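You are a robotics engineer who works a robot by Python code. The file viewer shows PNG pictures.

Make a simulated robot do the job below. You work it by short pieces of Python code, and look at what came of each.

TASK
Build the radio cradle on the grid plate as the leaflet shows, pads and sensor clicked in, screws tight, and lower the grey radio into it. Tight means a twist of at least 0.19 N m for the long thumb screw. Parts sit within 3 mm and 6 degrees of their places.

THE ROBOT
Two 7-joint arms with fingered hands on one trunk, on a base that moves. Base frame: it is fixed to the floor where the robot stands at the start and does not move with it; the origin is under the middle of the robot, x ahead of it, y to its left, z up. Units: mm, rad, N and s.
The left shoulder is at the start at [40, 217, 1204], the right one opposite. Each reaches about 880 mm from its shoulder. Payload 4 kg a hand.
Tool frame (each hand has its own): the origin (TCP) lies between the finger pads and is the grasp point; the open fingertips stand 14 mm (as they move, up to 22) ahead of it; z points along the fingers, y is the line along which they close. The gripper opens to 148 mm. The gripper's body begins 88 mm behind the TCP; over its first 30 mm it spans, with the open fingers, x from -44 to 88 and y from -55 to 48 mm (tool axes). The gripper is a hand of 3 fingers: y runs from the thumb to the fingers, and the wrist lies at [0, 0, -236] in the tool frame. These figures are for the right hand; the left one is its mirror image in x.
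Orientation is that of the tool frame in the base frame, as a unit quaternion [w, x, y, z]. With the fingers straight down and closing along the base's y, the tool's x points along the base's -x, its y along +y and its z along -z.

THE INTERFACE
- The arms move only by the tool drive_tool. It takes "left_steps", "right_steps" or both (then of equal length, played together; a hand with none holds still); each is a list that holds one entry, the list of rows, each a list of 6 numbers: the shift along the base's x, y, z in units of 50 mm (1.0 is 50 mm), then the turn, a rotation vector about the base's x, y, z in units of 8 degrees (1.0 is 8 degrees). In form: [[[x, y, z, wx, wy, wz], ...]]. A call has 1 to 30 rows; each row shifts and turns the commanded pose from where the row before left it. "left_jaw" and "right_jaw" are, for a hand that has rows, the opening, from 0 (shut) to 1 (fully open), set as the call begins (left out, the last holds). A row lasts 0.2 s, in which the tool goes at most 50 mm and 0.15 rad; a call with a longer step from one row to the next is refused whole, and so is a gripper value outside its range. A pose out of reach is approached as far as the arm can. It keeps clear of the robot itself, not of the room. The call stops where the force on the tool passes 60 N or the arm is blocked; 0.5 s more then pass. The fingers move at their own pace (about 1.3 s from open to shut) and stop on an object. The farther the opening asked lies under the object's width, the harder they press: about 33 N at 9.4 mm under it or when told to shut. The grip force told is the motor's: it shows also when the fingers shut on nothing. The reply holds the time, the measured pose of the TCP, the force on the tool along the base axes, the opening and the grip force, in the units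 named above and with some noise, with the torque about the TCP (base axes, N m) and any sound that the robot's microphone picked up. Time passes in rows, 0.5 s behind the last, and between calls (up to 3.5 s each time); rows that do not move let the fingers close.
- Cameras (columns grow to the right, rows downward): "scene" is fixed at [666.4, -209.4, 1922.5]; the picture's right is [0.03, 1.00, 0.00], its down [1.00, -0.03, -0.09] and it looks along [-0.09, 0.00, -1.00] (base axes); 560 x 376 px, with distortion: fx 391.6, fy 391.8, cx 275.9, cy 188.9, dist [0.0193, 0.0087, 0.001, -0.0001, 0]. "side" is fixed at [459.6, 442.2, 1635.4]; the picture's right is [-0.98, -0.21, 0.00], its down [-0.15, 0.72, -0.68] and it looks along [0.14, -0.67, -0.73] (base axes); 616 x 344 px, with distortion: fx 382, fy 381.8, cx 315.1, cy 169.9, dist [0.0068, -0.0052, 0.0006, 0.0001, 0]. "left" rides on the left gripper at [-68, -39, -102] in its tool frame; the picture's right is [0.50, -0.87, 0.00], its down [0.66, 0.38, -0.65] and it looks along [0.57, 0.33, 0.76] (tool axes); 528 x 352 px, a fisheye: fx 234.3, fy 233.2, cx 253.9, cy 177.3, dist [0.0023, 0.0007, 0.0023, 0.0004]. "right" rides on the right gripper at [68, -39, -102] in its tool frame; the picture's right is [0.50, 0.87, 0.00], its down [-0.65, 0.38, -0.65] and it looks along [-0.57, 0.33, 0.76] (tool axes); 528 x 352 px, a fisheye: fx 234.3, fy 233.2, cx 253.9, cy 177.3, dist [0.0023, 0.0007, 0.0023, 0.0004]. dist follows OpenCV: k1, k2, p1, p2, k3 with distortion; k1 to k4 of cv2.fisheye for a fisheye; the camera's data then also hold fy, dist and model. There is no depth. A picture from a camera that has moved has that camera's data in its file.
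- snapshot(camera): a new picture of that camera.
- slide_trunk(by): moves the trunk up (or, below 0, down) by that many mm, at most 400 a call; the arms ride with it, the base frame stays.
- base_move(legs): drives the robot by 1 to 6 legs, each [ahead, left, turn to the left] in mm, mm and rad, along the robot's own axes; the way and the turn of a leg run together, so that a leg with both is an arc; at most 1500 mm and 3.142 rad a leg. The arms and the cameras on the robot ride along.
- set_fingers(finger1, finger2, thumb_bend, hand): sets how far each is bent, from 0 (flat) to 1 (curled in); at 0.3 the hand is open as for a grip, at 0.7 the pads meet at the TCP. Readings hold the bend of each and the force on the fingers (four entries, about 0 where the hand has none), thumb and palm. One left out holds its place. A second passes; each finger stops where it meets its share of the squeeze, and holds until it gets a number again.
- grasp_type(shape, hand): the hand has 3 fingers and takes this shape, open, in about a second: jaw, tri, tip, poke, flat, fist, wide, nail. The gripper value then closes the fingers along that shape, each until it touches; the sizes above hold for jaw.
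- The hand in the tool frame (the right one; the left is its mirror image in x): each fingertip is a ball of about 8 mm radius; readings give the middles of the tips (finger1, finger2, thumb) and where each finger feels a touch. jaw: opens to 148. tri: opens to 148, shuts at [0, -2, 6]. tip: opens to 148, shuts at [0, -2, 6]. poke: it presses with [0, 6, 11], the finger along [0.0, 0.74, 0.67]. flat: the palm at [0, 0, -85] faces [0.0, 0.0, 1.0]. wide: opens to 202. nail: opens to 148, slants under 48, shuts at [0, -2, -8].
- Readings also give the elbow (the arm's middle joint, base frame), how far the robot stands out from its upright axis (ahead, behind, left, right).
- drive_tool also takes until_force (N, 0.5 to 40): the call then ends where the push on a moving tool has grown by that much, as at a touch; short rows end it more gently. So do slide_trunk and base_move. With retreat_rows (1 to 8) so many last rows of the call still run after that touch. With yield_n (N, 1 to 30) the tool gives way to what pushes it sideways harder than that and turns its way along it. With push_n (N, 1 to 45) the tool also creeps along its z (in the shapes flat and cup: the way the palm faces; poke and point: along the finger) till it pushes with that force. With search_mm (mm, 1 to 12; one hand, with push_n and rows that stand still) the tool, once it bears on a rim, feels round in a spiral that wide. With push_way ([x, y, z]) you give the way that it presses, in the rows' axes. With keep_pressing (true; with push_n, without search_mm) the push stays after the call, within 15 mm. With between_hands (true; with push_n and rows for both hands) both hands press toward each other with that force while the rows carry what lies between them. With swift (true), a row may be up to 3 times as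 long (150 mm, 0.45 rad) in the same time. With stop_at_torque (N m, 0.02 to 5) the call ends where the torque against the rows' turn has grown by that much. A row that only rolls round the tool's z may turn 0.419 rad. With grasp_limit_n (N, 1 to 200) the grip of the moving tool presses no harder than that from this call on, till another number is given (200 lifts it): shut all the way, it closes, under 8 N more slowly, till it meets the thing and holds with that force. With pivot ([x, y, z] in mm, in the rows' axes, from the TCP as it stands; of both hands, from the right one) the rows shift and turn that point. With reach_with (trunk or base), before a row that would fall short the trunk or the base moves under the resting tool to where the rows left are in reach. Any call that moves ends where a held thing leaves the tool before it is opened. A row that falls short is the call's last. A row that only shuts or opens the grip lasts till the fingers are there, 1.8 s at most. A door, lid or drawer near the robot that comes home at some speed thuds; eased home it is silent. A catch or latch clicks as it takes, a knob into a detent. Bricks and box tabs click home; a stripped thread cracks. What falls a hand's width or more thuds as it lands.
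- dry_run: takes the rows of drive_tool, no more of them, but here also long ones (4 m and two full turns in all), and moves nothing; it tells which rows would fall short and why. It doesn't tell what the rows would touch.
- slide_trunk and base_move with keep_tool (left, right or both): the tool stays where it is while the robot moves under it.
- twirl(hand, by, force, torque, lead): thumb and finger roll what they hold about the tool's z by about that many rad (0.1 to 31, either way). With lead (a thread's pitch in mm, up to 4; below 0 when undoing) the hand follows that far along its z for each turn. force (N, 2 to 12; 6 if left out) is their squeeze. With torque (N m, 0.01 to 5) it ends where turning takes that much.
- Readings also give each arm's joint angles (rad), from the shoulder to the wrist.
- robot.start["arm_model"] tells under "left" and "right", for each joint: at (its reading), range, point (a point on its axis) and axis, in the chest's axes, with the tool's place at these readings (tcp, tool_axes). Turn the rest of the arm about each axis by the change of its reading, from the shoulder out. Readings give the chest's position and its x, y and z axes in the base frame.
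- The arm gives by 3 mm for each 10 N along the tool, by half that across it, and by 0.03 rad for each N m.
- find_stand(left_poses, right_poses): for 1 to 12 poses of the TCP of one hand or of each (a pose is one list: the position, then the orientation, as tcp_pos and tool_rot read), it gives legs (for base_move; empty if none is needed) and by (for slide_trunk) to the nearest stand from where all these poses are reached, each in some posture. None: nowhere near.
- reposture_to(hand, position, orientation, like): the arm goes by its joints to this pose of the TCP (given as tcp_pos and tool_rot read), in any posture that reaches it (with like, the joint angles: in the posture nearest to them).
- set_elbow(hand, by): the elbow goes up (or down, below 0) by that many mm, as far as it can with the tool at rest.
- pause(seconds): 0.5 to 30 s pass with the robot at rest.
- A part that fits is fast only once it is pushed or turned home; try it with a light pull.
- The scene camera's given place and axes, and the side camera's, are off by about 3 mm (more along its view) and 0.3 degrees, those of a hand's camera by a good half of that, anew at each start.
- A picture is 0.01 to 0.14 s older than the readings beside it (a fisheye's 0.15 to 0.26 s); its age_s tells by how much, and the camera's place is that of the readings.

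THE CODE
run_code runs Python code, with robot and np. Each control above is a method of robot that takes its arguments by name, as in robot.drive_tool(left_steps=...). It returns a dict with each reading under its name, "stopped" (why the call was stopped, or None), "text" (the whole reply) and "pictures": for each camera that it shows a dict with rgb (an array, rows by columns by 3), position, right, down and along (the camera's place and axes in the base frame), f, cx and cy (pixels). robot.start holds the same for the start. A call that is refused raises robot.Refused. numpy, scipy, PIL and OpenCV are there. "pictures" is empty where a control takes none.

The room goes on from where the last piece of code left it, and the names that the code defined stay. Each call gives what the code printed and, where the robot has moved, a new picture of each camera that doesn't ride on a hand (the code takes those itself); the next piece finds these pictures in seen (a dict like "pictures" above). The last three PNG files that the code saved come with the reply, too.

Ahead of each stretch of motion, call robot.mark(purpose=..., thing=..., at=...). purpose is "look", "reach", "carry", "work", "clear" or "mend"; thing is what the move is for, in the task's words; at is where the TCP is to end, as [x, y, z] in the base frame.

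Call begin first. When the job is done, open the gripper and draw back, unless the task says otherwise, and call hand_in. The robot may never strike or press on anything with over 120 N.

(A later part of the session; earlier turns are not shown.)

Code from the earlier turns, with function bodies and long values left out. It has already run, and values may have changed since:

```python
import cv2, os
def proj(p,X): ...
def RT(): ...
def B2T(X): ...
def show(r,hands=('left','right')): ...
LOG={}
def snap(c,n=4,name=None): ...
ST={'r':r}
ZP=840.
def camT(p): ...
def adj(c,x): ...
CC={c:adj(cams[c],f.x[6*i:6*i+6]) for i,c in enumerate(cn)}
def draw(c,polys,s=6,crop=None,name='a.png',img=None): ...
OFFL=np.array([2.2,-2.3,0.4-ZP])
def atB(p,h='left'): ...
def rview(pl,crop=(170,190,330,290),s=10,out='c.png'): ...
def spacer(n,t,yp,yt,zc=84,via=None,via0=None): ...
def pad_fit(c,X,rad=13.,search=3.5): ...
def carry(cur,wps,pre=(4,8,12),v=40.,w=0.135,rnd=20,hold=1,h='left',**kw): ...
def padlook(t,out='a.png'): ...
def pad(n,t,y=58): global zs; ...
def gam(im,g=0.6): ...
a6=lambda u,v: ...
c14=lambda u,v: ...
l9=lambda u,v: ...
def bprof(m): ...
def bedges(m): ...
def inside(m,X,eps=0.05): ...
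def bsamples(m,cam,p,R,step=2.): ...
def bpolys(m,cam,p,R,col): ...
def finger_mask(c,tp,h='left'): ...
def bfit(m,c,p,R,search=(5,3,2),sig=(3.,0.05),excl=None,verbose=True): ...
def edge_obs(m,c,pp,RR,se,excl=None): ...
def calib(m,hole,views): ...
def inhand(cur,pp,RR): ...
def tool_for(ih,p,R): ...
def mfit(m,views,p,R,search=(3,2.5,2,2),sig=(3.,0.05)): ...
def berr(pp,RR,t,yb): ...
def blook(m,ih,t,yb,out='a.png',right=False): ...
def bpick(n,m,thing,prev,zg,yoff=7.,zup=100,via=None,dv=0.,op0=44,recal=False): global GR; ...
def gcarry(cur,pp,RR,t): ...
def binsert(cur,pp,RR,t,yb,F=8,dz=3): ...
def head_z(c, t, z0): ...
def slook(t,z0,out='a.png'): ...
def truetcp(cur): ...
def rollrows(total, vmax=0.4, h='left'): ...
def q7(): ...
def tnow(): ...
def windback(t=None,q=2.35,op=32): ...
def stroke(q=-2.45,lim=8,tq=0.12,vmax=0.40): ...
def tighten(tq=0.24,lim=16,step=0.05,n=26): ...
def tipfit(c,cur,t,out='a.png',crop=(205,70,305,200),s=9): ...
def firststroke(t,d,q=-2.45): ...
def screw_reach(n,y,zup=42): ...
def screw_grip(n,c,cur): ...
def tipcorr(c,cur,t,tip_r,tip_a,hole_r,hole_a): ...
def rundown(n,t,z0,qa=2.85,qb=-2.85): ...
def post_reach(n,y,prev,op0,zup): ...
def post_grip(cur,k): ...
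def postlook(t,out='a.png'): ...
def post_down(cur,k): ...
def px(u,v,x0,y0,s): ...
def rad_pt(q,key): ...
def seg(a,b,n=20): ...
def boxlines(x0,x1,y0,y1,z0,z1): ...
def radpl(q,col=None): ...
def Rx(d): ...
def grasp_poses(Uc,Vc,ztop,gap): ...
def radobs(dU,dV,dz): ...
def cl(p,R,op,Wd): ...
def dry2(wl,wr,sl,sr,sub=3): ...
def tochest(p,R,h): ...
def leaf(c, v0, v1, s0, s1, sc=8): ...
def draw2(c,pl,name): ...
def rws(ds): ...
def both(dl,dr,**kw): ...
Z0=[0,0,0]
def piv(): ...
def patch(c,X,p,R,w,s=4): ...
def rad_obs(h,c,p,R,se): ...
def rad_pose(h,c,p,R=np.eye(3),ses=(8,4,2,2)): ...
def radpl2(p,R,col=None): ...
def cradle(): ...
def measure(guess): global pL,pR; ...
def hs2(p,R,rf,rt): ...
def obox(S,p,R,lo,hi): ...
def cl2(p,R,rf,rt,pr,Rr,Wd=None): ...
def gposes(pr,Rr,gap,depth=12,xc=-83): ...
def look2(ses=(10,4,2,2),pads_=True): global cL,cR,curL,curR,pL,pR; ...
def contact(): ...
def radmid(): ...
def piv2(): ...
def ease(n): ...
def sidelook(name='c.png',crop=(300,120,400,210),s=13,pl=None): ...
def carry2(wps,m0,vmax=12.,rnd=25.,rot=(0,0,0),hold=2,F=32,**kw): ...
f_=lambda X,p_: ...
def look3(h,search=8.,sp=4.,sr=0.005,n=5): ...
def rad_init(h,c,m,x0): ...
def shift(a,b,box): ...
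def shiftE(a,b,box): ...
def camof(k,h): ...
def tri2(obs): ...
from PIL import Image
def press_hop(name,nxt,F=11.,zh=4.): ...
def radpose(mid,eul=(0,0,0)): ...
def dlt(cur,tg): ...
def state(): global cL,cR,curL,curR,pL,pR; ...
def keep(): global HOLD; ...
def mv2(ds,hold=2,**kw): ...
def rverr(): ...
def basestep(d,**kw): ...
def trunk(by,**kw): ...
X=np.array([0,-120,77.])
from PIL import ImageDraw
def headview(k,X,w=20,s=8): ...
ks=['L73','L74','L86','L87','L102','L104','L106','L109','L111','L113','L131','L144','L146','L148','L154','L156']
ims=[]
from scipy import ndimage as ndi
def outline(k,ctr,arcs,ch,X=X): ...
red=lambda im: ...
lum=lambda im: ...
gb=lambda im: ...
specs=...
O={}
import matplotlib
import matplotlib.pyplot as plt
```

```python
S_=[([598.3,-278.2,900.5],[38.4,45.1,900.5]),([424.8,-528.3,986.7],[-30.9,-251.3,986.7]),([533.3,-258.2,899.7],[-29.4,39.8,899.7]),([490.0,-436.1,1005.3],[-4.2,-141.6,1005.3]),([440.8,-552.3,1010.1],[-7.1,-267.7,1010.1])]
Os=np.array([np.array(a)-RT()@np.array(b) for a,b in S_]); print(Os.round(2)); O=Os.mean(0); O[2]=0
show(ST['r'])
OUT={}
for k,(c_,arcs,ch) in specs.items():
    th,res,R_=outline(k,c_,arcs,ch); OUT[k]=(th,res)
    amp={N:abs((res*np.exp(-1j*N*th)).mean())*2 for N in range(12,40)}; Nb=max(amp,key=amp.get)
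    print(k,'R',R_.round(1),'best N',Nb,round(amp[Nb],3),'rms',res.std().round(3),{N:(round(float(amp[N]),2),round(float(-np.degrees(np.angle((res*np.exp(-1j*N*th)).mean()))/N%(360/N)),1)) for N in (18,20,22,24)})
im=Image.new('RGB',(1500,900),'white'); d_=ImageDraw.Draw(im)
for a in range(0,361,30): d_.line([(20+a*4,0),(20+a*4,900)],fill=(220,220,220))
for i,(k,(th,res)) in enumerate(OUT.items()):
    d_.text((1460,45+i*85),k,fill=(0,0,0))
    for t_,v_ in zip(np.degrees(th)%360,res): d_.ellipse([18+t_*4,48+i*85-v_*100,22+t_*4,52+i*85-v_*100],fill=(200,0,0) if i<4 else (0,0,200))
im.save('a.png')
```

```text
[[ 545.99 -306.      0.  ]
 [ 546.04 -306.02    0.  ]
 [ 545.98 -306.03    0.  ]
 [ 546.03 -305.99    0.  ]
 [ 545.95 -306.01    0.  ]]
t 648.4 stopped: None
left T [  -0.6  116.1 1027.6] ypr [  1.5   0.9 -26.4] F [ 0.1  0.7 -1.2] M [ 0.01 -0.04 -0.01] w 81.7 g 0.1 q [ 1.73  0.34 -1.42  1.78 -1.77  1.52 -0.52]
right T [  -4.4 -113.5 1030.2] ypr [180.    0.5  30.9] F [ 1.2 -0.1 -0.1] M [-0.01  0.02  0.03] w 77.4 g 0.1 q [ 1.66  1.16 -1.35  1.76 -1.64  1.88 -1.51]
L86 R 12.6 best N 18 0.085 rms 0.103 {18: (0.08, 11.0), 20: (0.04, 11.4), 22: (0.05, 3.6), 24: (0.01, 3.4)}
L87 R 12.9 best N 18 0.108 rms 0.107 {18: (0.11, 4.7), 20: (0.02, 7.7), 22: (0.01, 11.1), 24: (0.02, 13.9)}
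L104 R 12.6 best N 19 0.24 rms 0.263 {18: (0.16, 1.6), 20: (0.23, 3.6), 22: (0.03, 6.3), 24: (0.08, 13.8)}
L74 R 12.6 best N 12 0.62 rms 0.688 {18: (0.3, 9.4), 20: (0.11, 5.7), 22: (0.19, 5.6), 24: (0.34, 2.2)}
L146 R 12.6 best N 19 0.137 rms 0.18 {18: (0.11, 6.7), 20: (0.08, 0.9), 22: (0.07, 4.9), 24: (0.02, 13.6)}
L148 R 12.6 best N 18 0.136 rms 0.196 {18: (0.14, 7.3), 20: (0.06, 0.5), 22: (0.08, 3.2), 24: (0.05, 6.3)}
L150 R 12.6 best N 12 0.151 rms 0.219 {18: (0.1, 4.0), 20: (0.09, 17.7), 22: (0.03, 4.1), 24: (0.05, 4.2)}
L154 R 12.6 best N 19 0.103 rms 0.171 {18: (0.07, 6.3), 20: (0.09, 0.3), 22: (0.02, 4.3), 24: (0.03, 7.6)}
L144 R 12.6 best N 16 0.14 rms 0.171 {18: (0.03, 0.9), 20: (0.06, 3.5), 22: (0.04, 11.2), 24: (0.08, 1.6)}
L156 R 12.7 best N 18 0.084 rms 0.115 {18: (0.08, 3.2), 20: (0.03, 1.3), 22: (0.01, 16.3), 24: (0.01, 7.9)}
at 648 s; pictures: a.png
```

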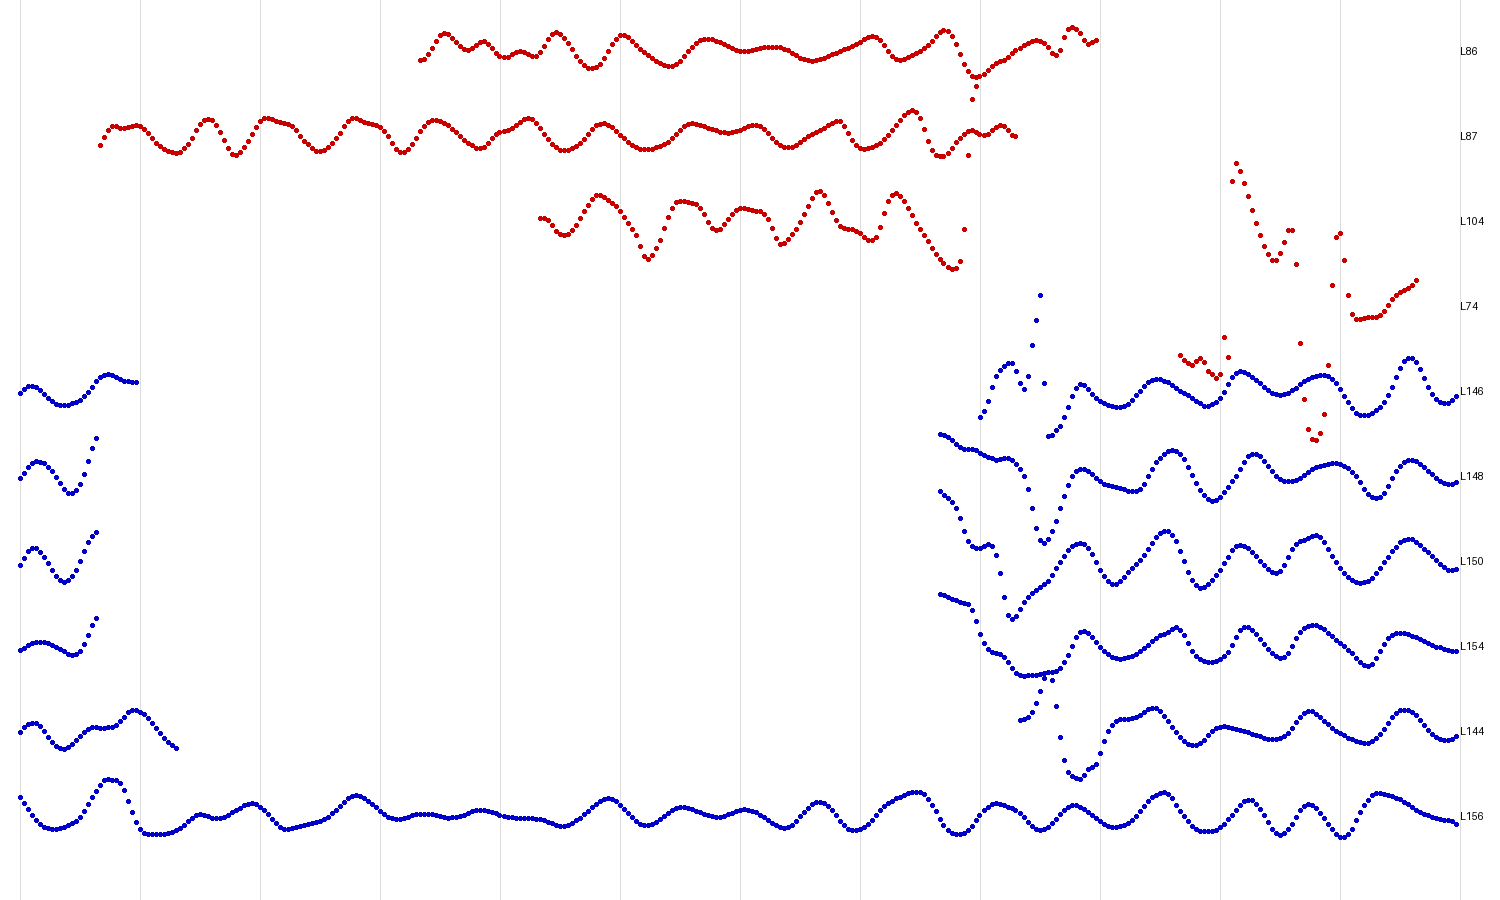

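```python
robot.mark(purpose='clear',thing='grey radio',at=atB([-15,180,235]))
e=ease(6)
r=both([[-15*k,66*k,48*k] for k in e]+[Z0[:3]]*2,[[-15*k,-66*k,48*k] for k in e]+[Z0[:3]]*2,left_jaw=1.0,right_jaw=1.0)
ps=snap('scene',8); pd=snap('side',8)
S_=dict(CC['S']); S_['rgb']=ps['rgb']; D_=dict(CC['D']); D_['rgb']=pd['rgb']
rp=radpose([0,0,86.5])
draw(S_,radpl2(*rp)[:0]+cradle(),7,(165,105,325,260),'a.png')
draw(D_,radpl2(*rp)+cradle(),8,(255,105,420,235),'b.png')
Image.fromarray(pd['rgb'][0:150,225:375]).resize((1200,1200),Image.LANCZOS).save('c.png')
```

```text
t 650.2 stopped: None
left T [ -16.   180.9 1075.4] ypr [  1.5   0.9 -26.4] F [ 1.3 -0.   0.2] M [-0.02 -0.01  0.03] w 147.2 g 0.0 q [ 1.81  0.5  -1.36  1.87 -1.68  1.62 -0.61]
right T [ -18.7 -180.9 1077.5] ypr [179.8   0.4  30.8] F [-0.1  0.4  0. ] M [-0.01  0.02  0.01] w 148.2 g 0.1 q [ 1.81  1.23 -1.39  1.6  -1.72  2.16 -1.79]
   left_mean force : [0.28, -0.13, -0.03]
   right_mean force : [0.02, 0.13, -0.33]
   stops so far : 1, the hardest at 63 N
  tips [[-71.5, 40.7, 6.6], [70.8, 40.9, 5.8], [0.2, -82.1, 6.0]] ff [0.0, 0.1, 0.0, 0.0, 0.0, 0.0]
  tips [[71.2, 41.2, 5.7], [-71.5, 40.4, 5.1], [0.0, -81.8, 6.1]] ff [0.0, 0.0, 0.0, 0.1, 0.0, 0.0]
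at 650 s; pictures: scene, side, a.png, b.png, c.png
```

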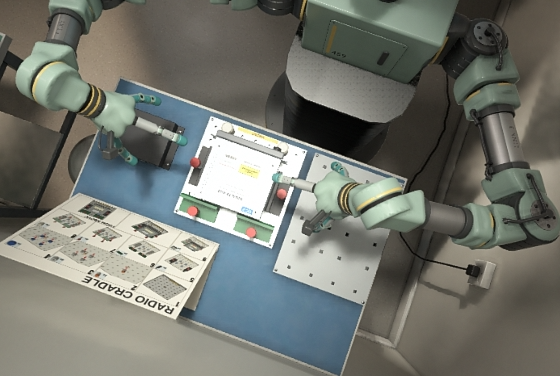

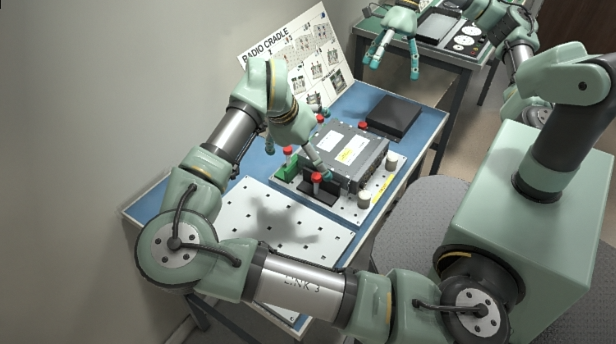

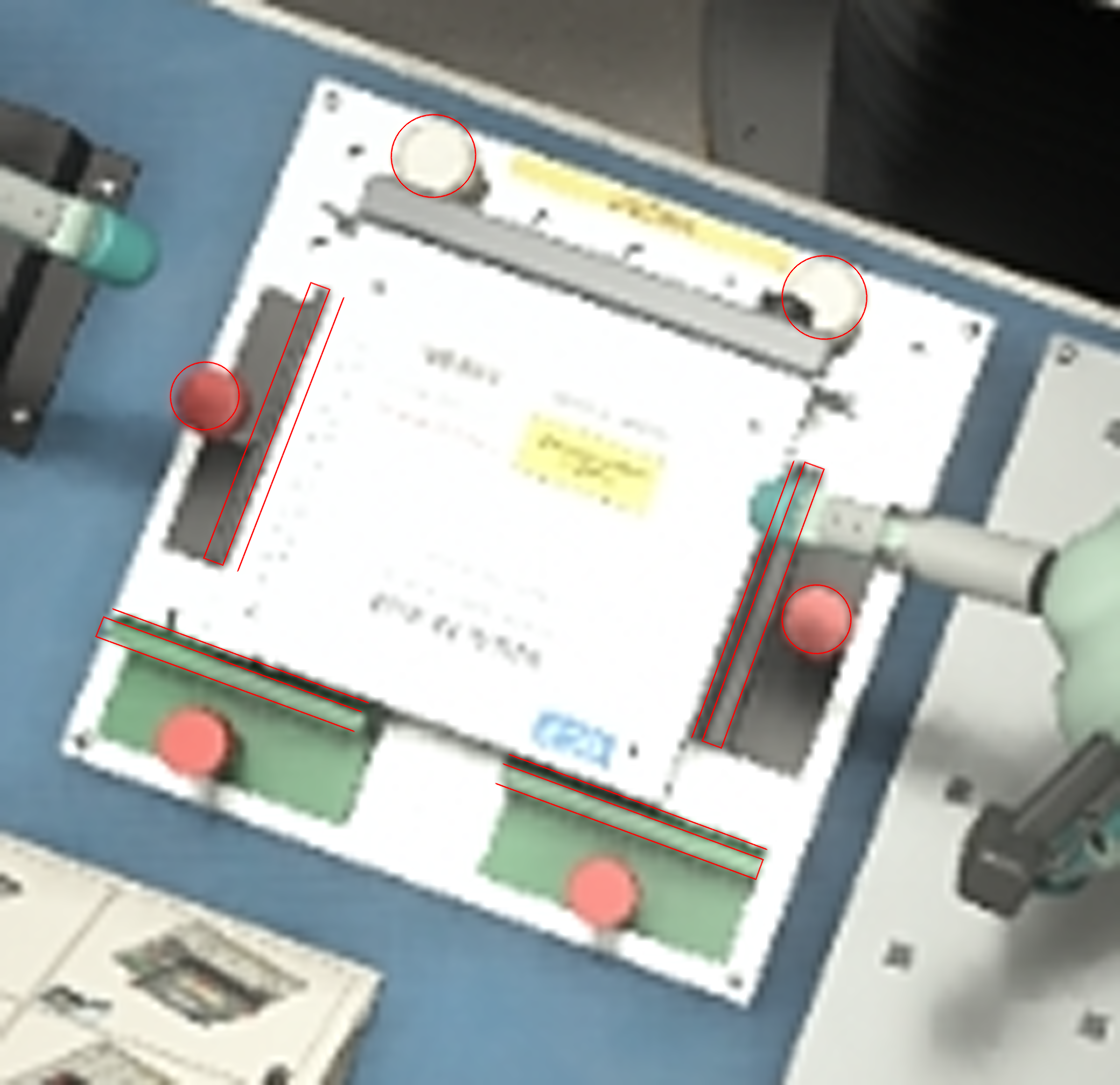

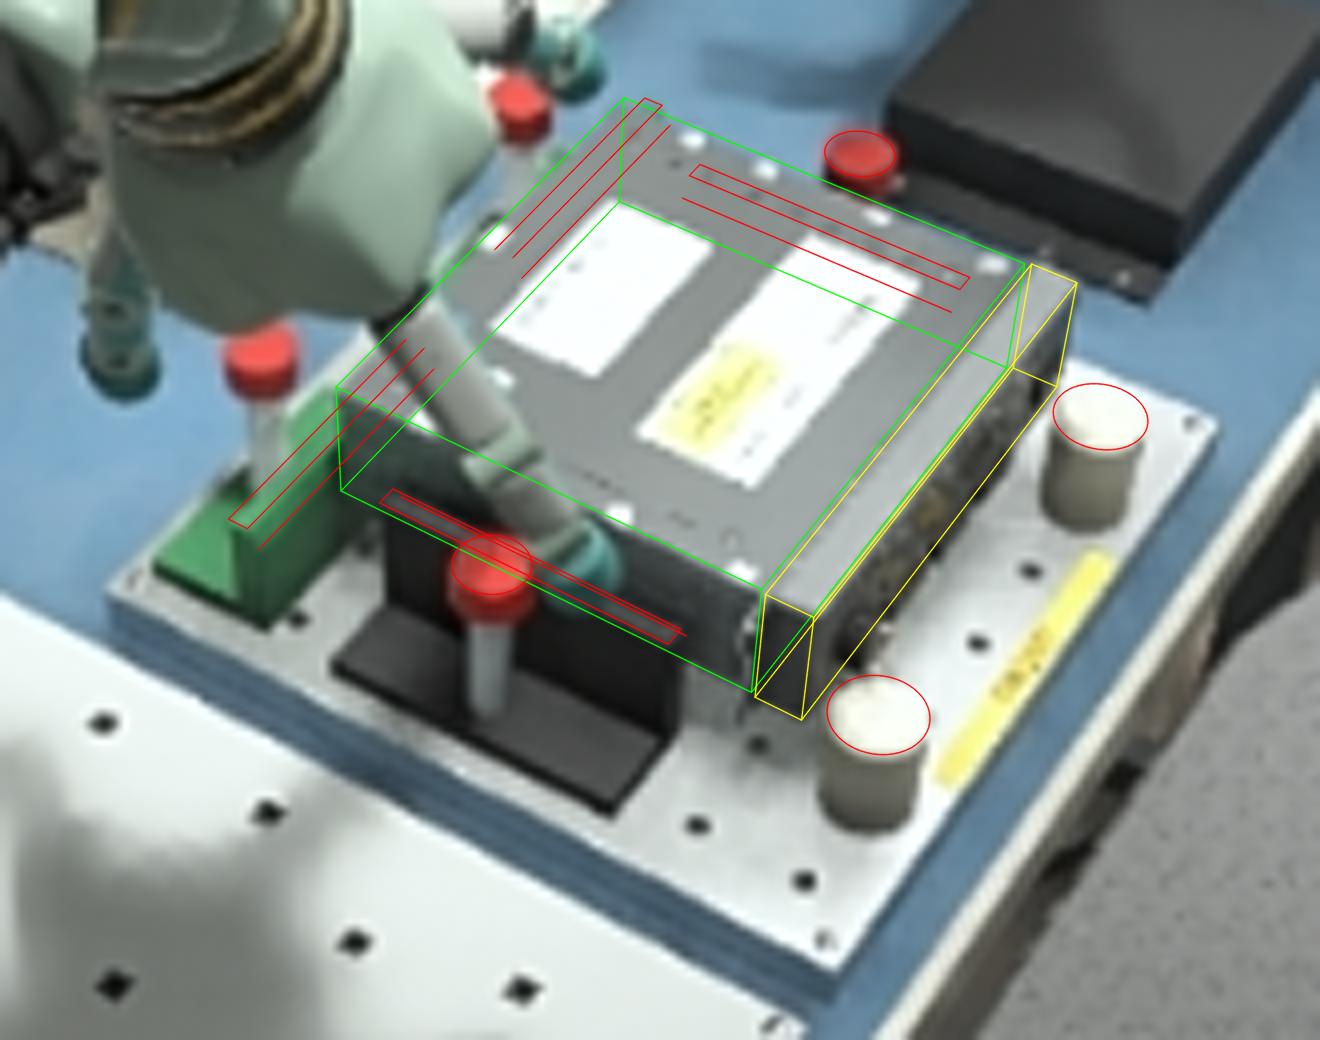

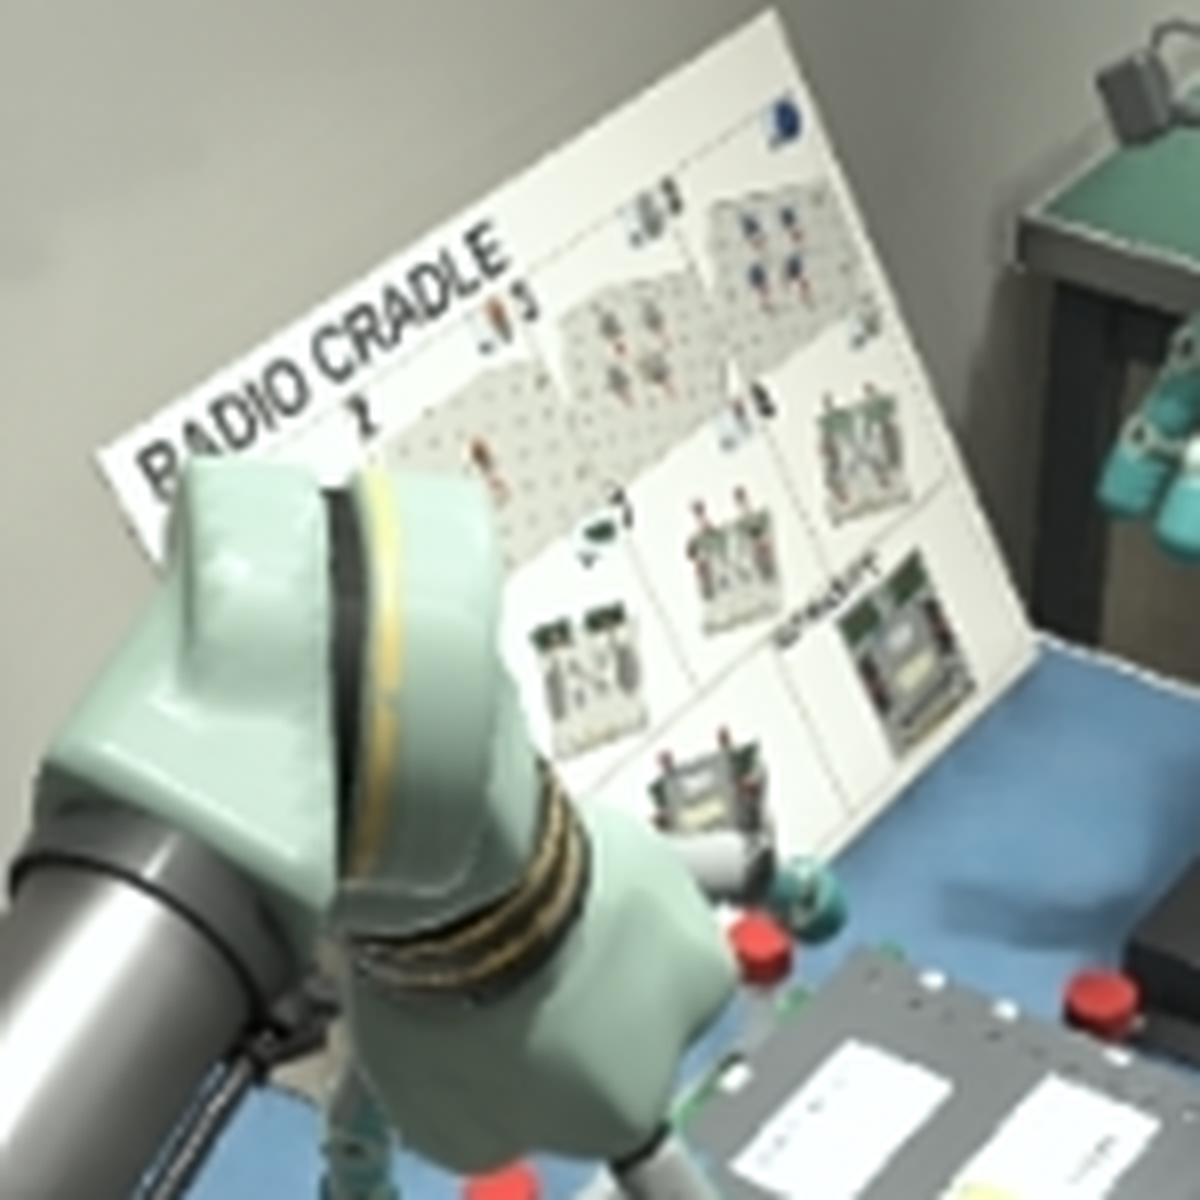

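Request:
hand_in()

```text
Handed in.
```

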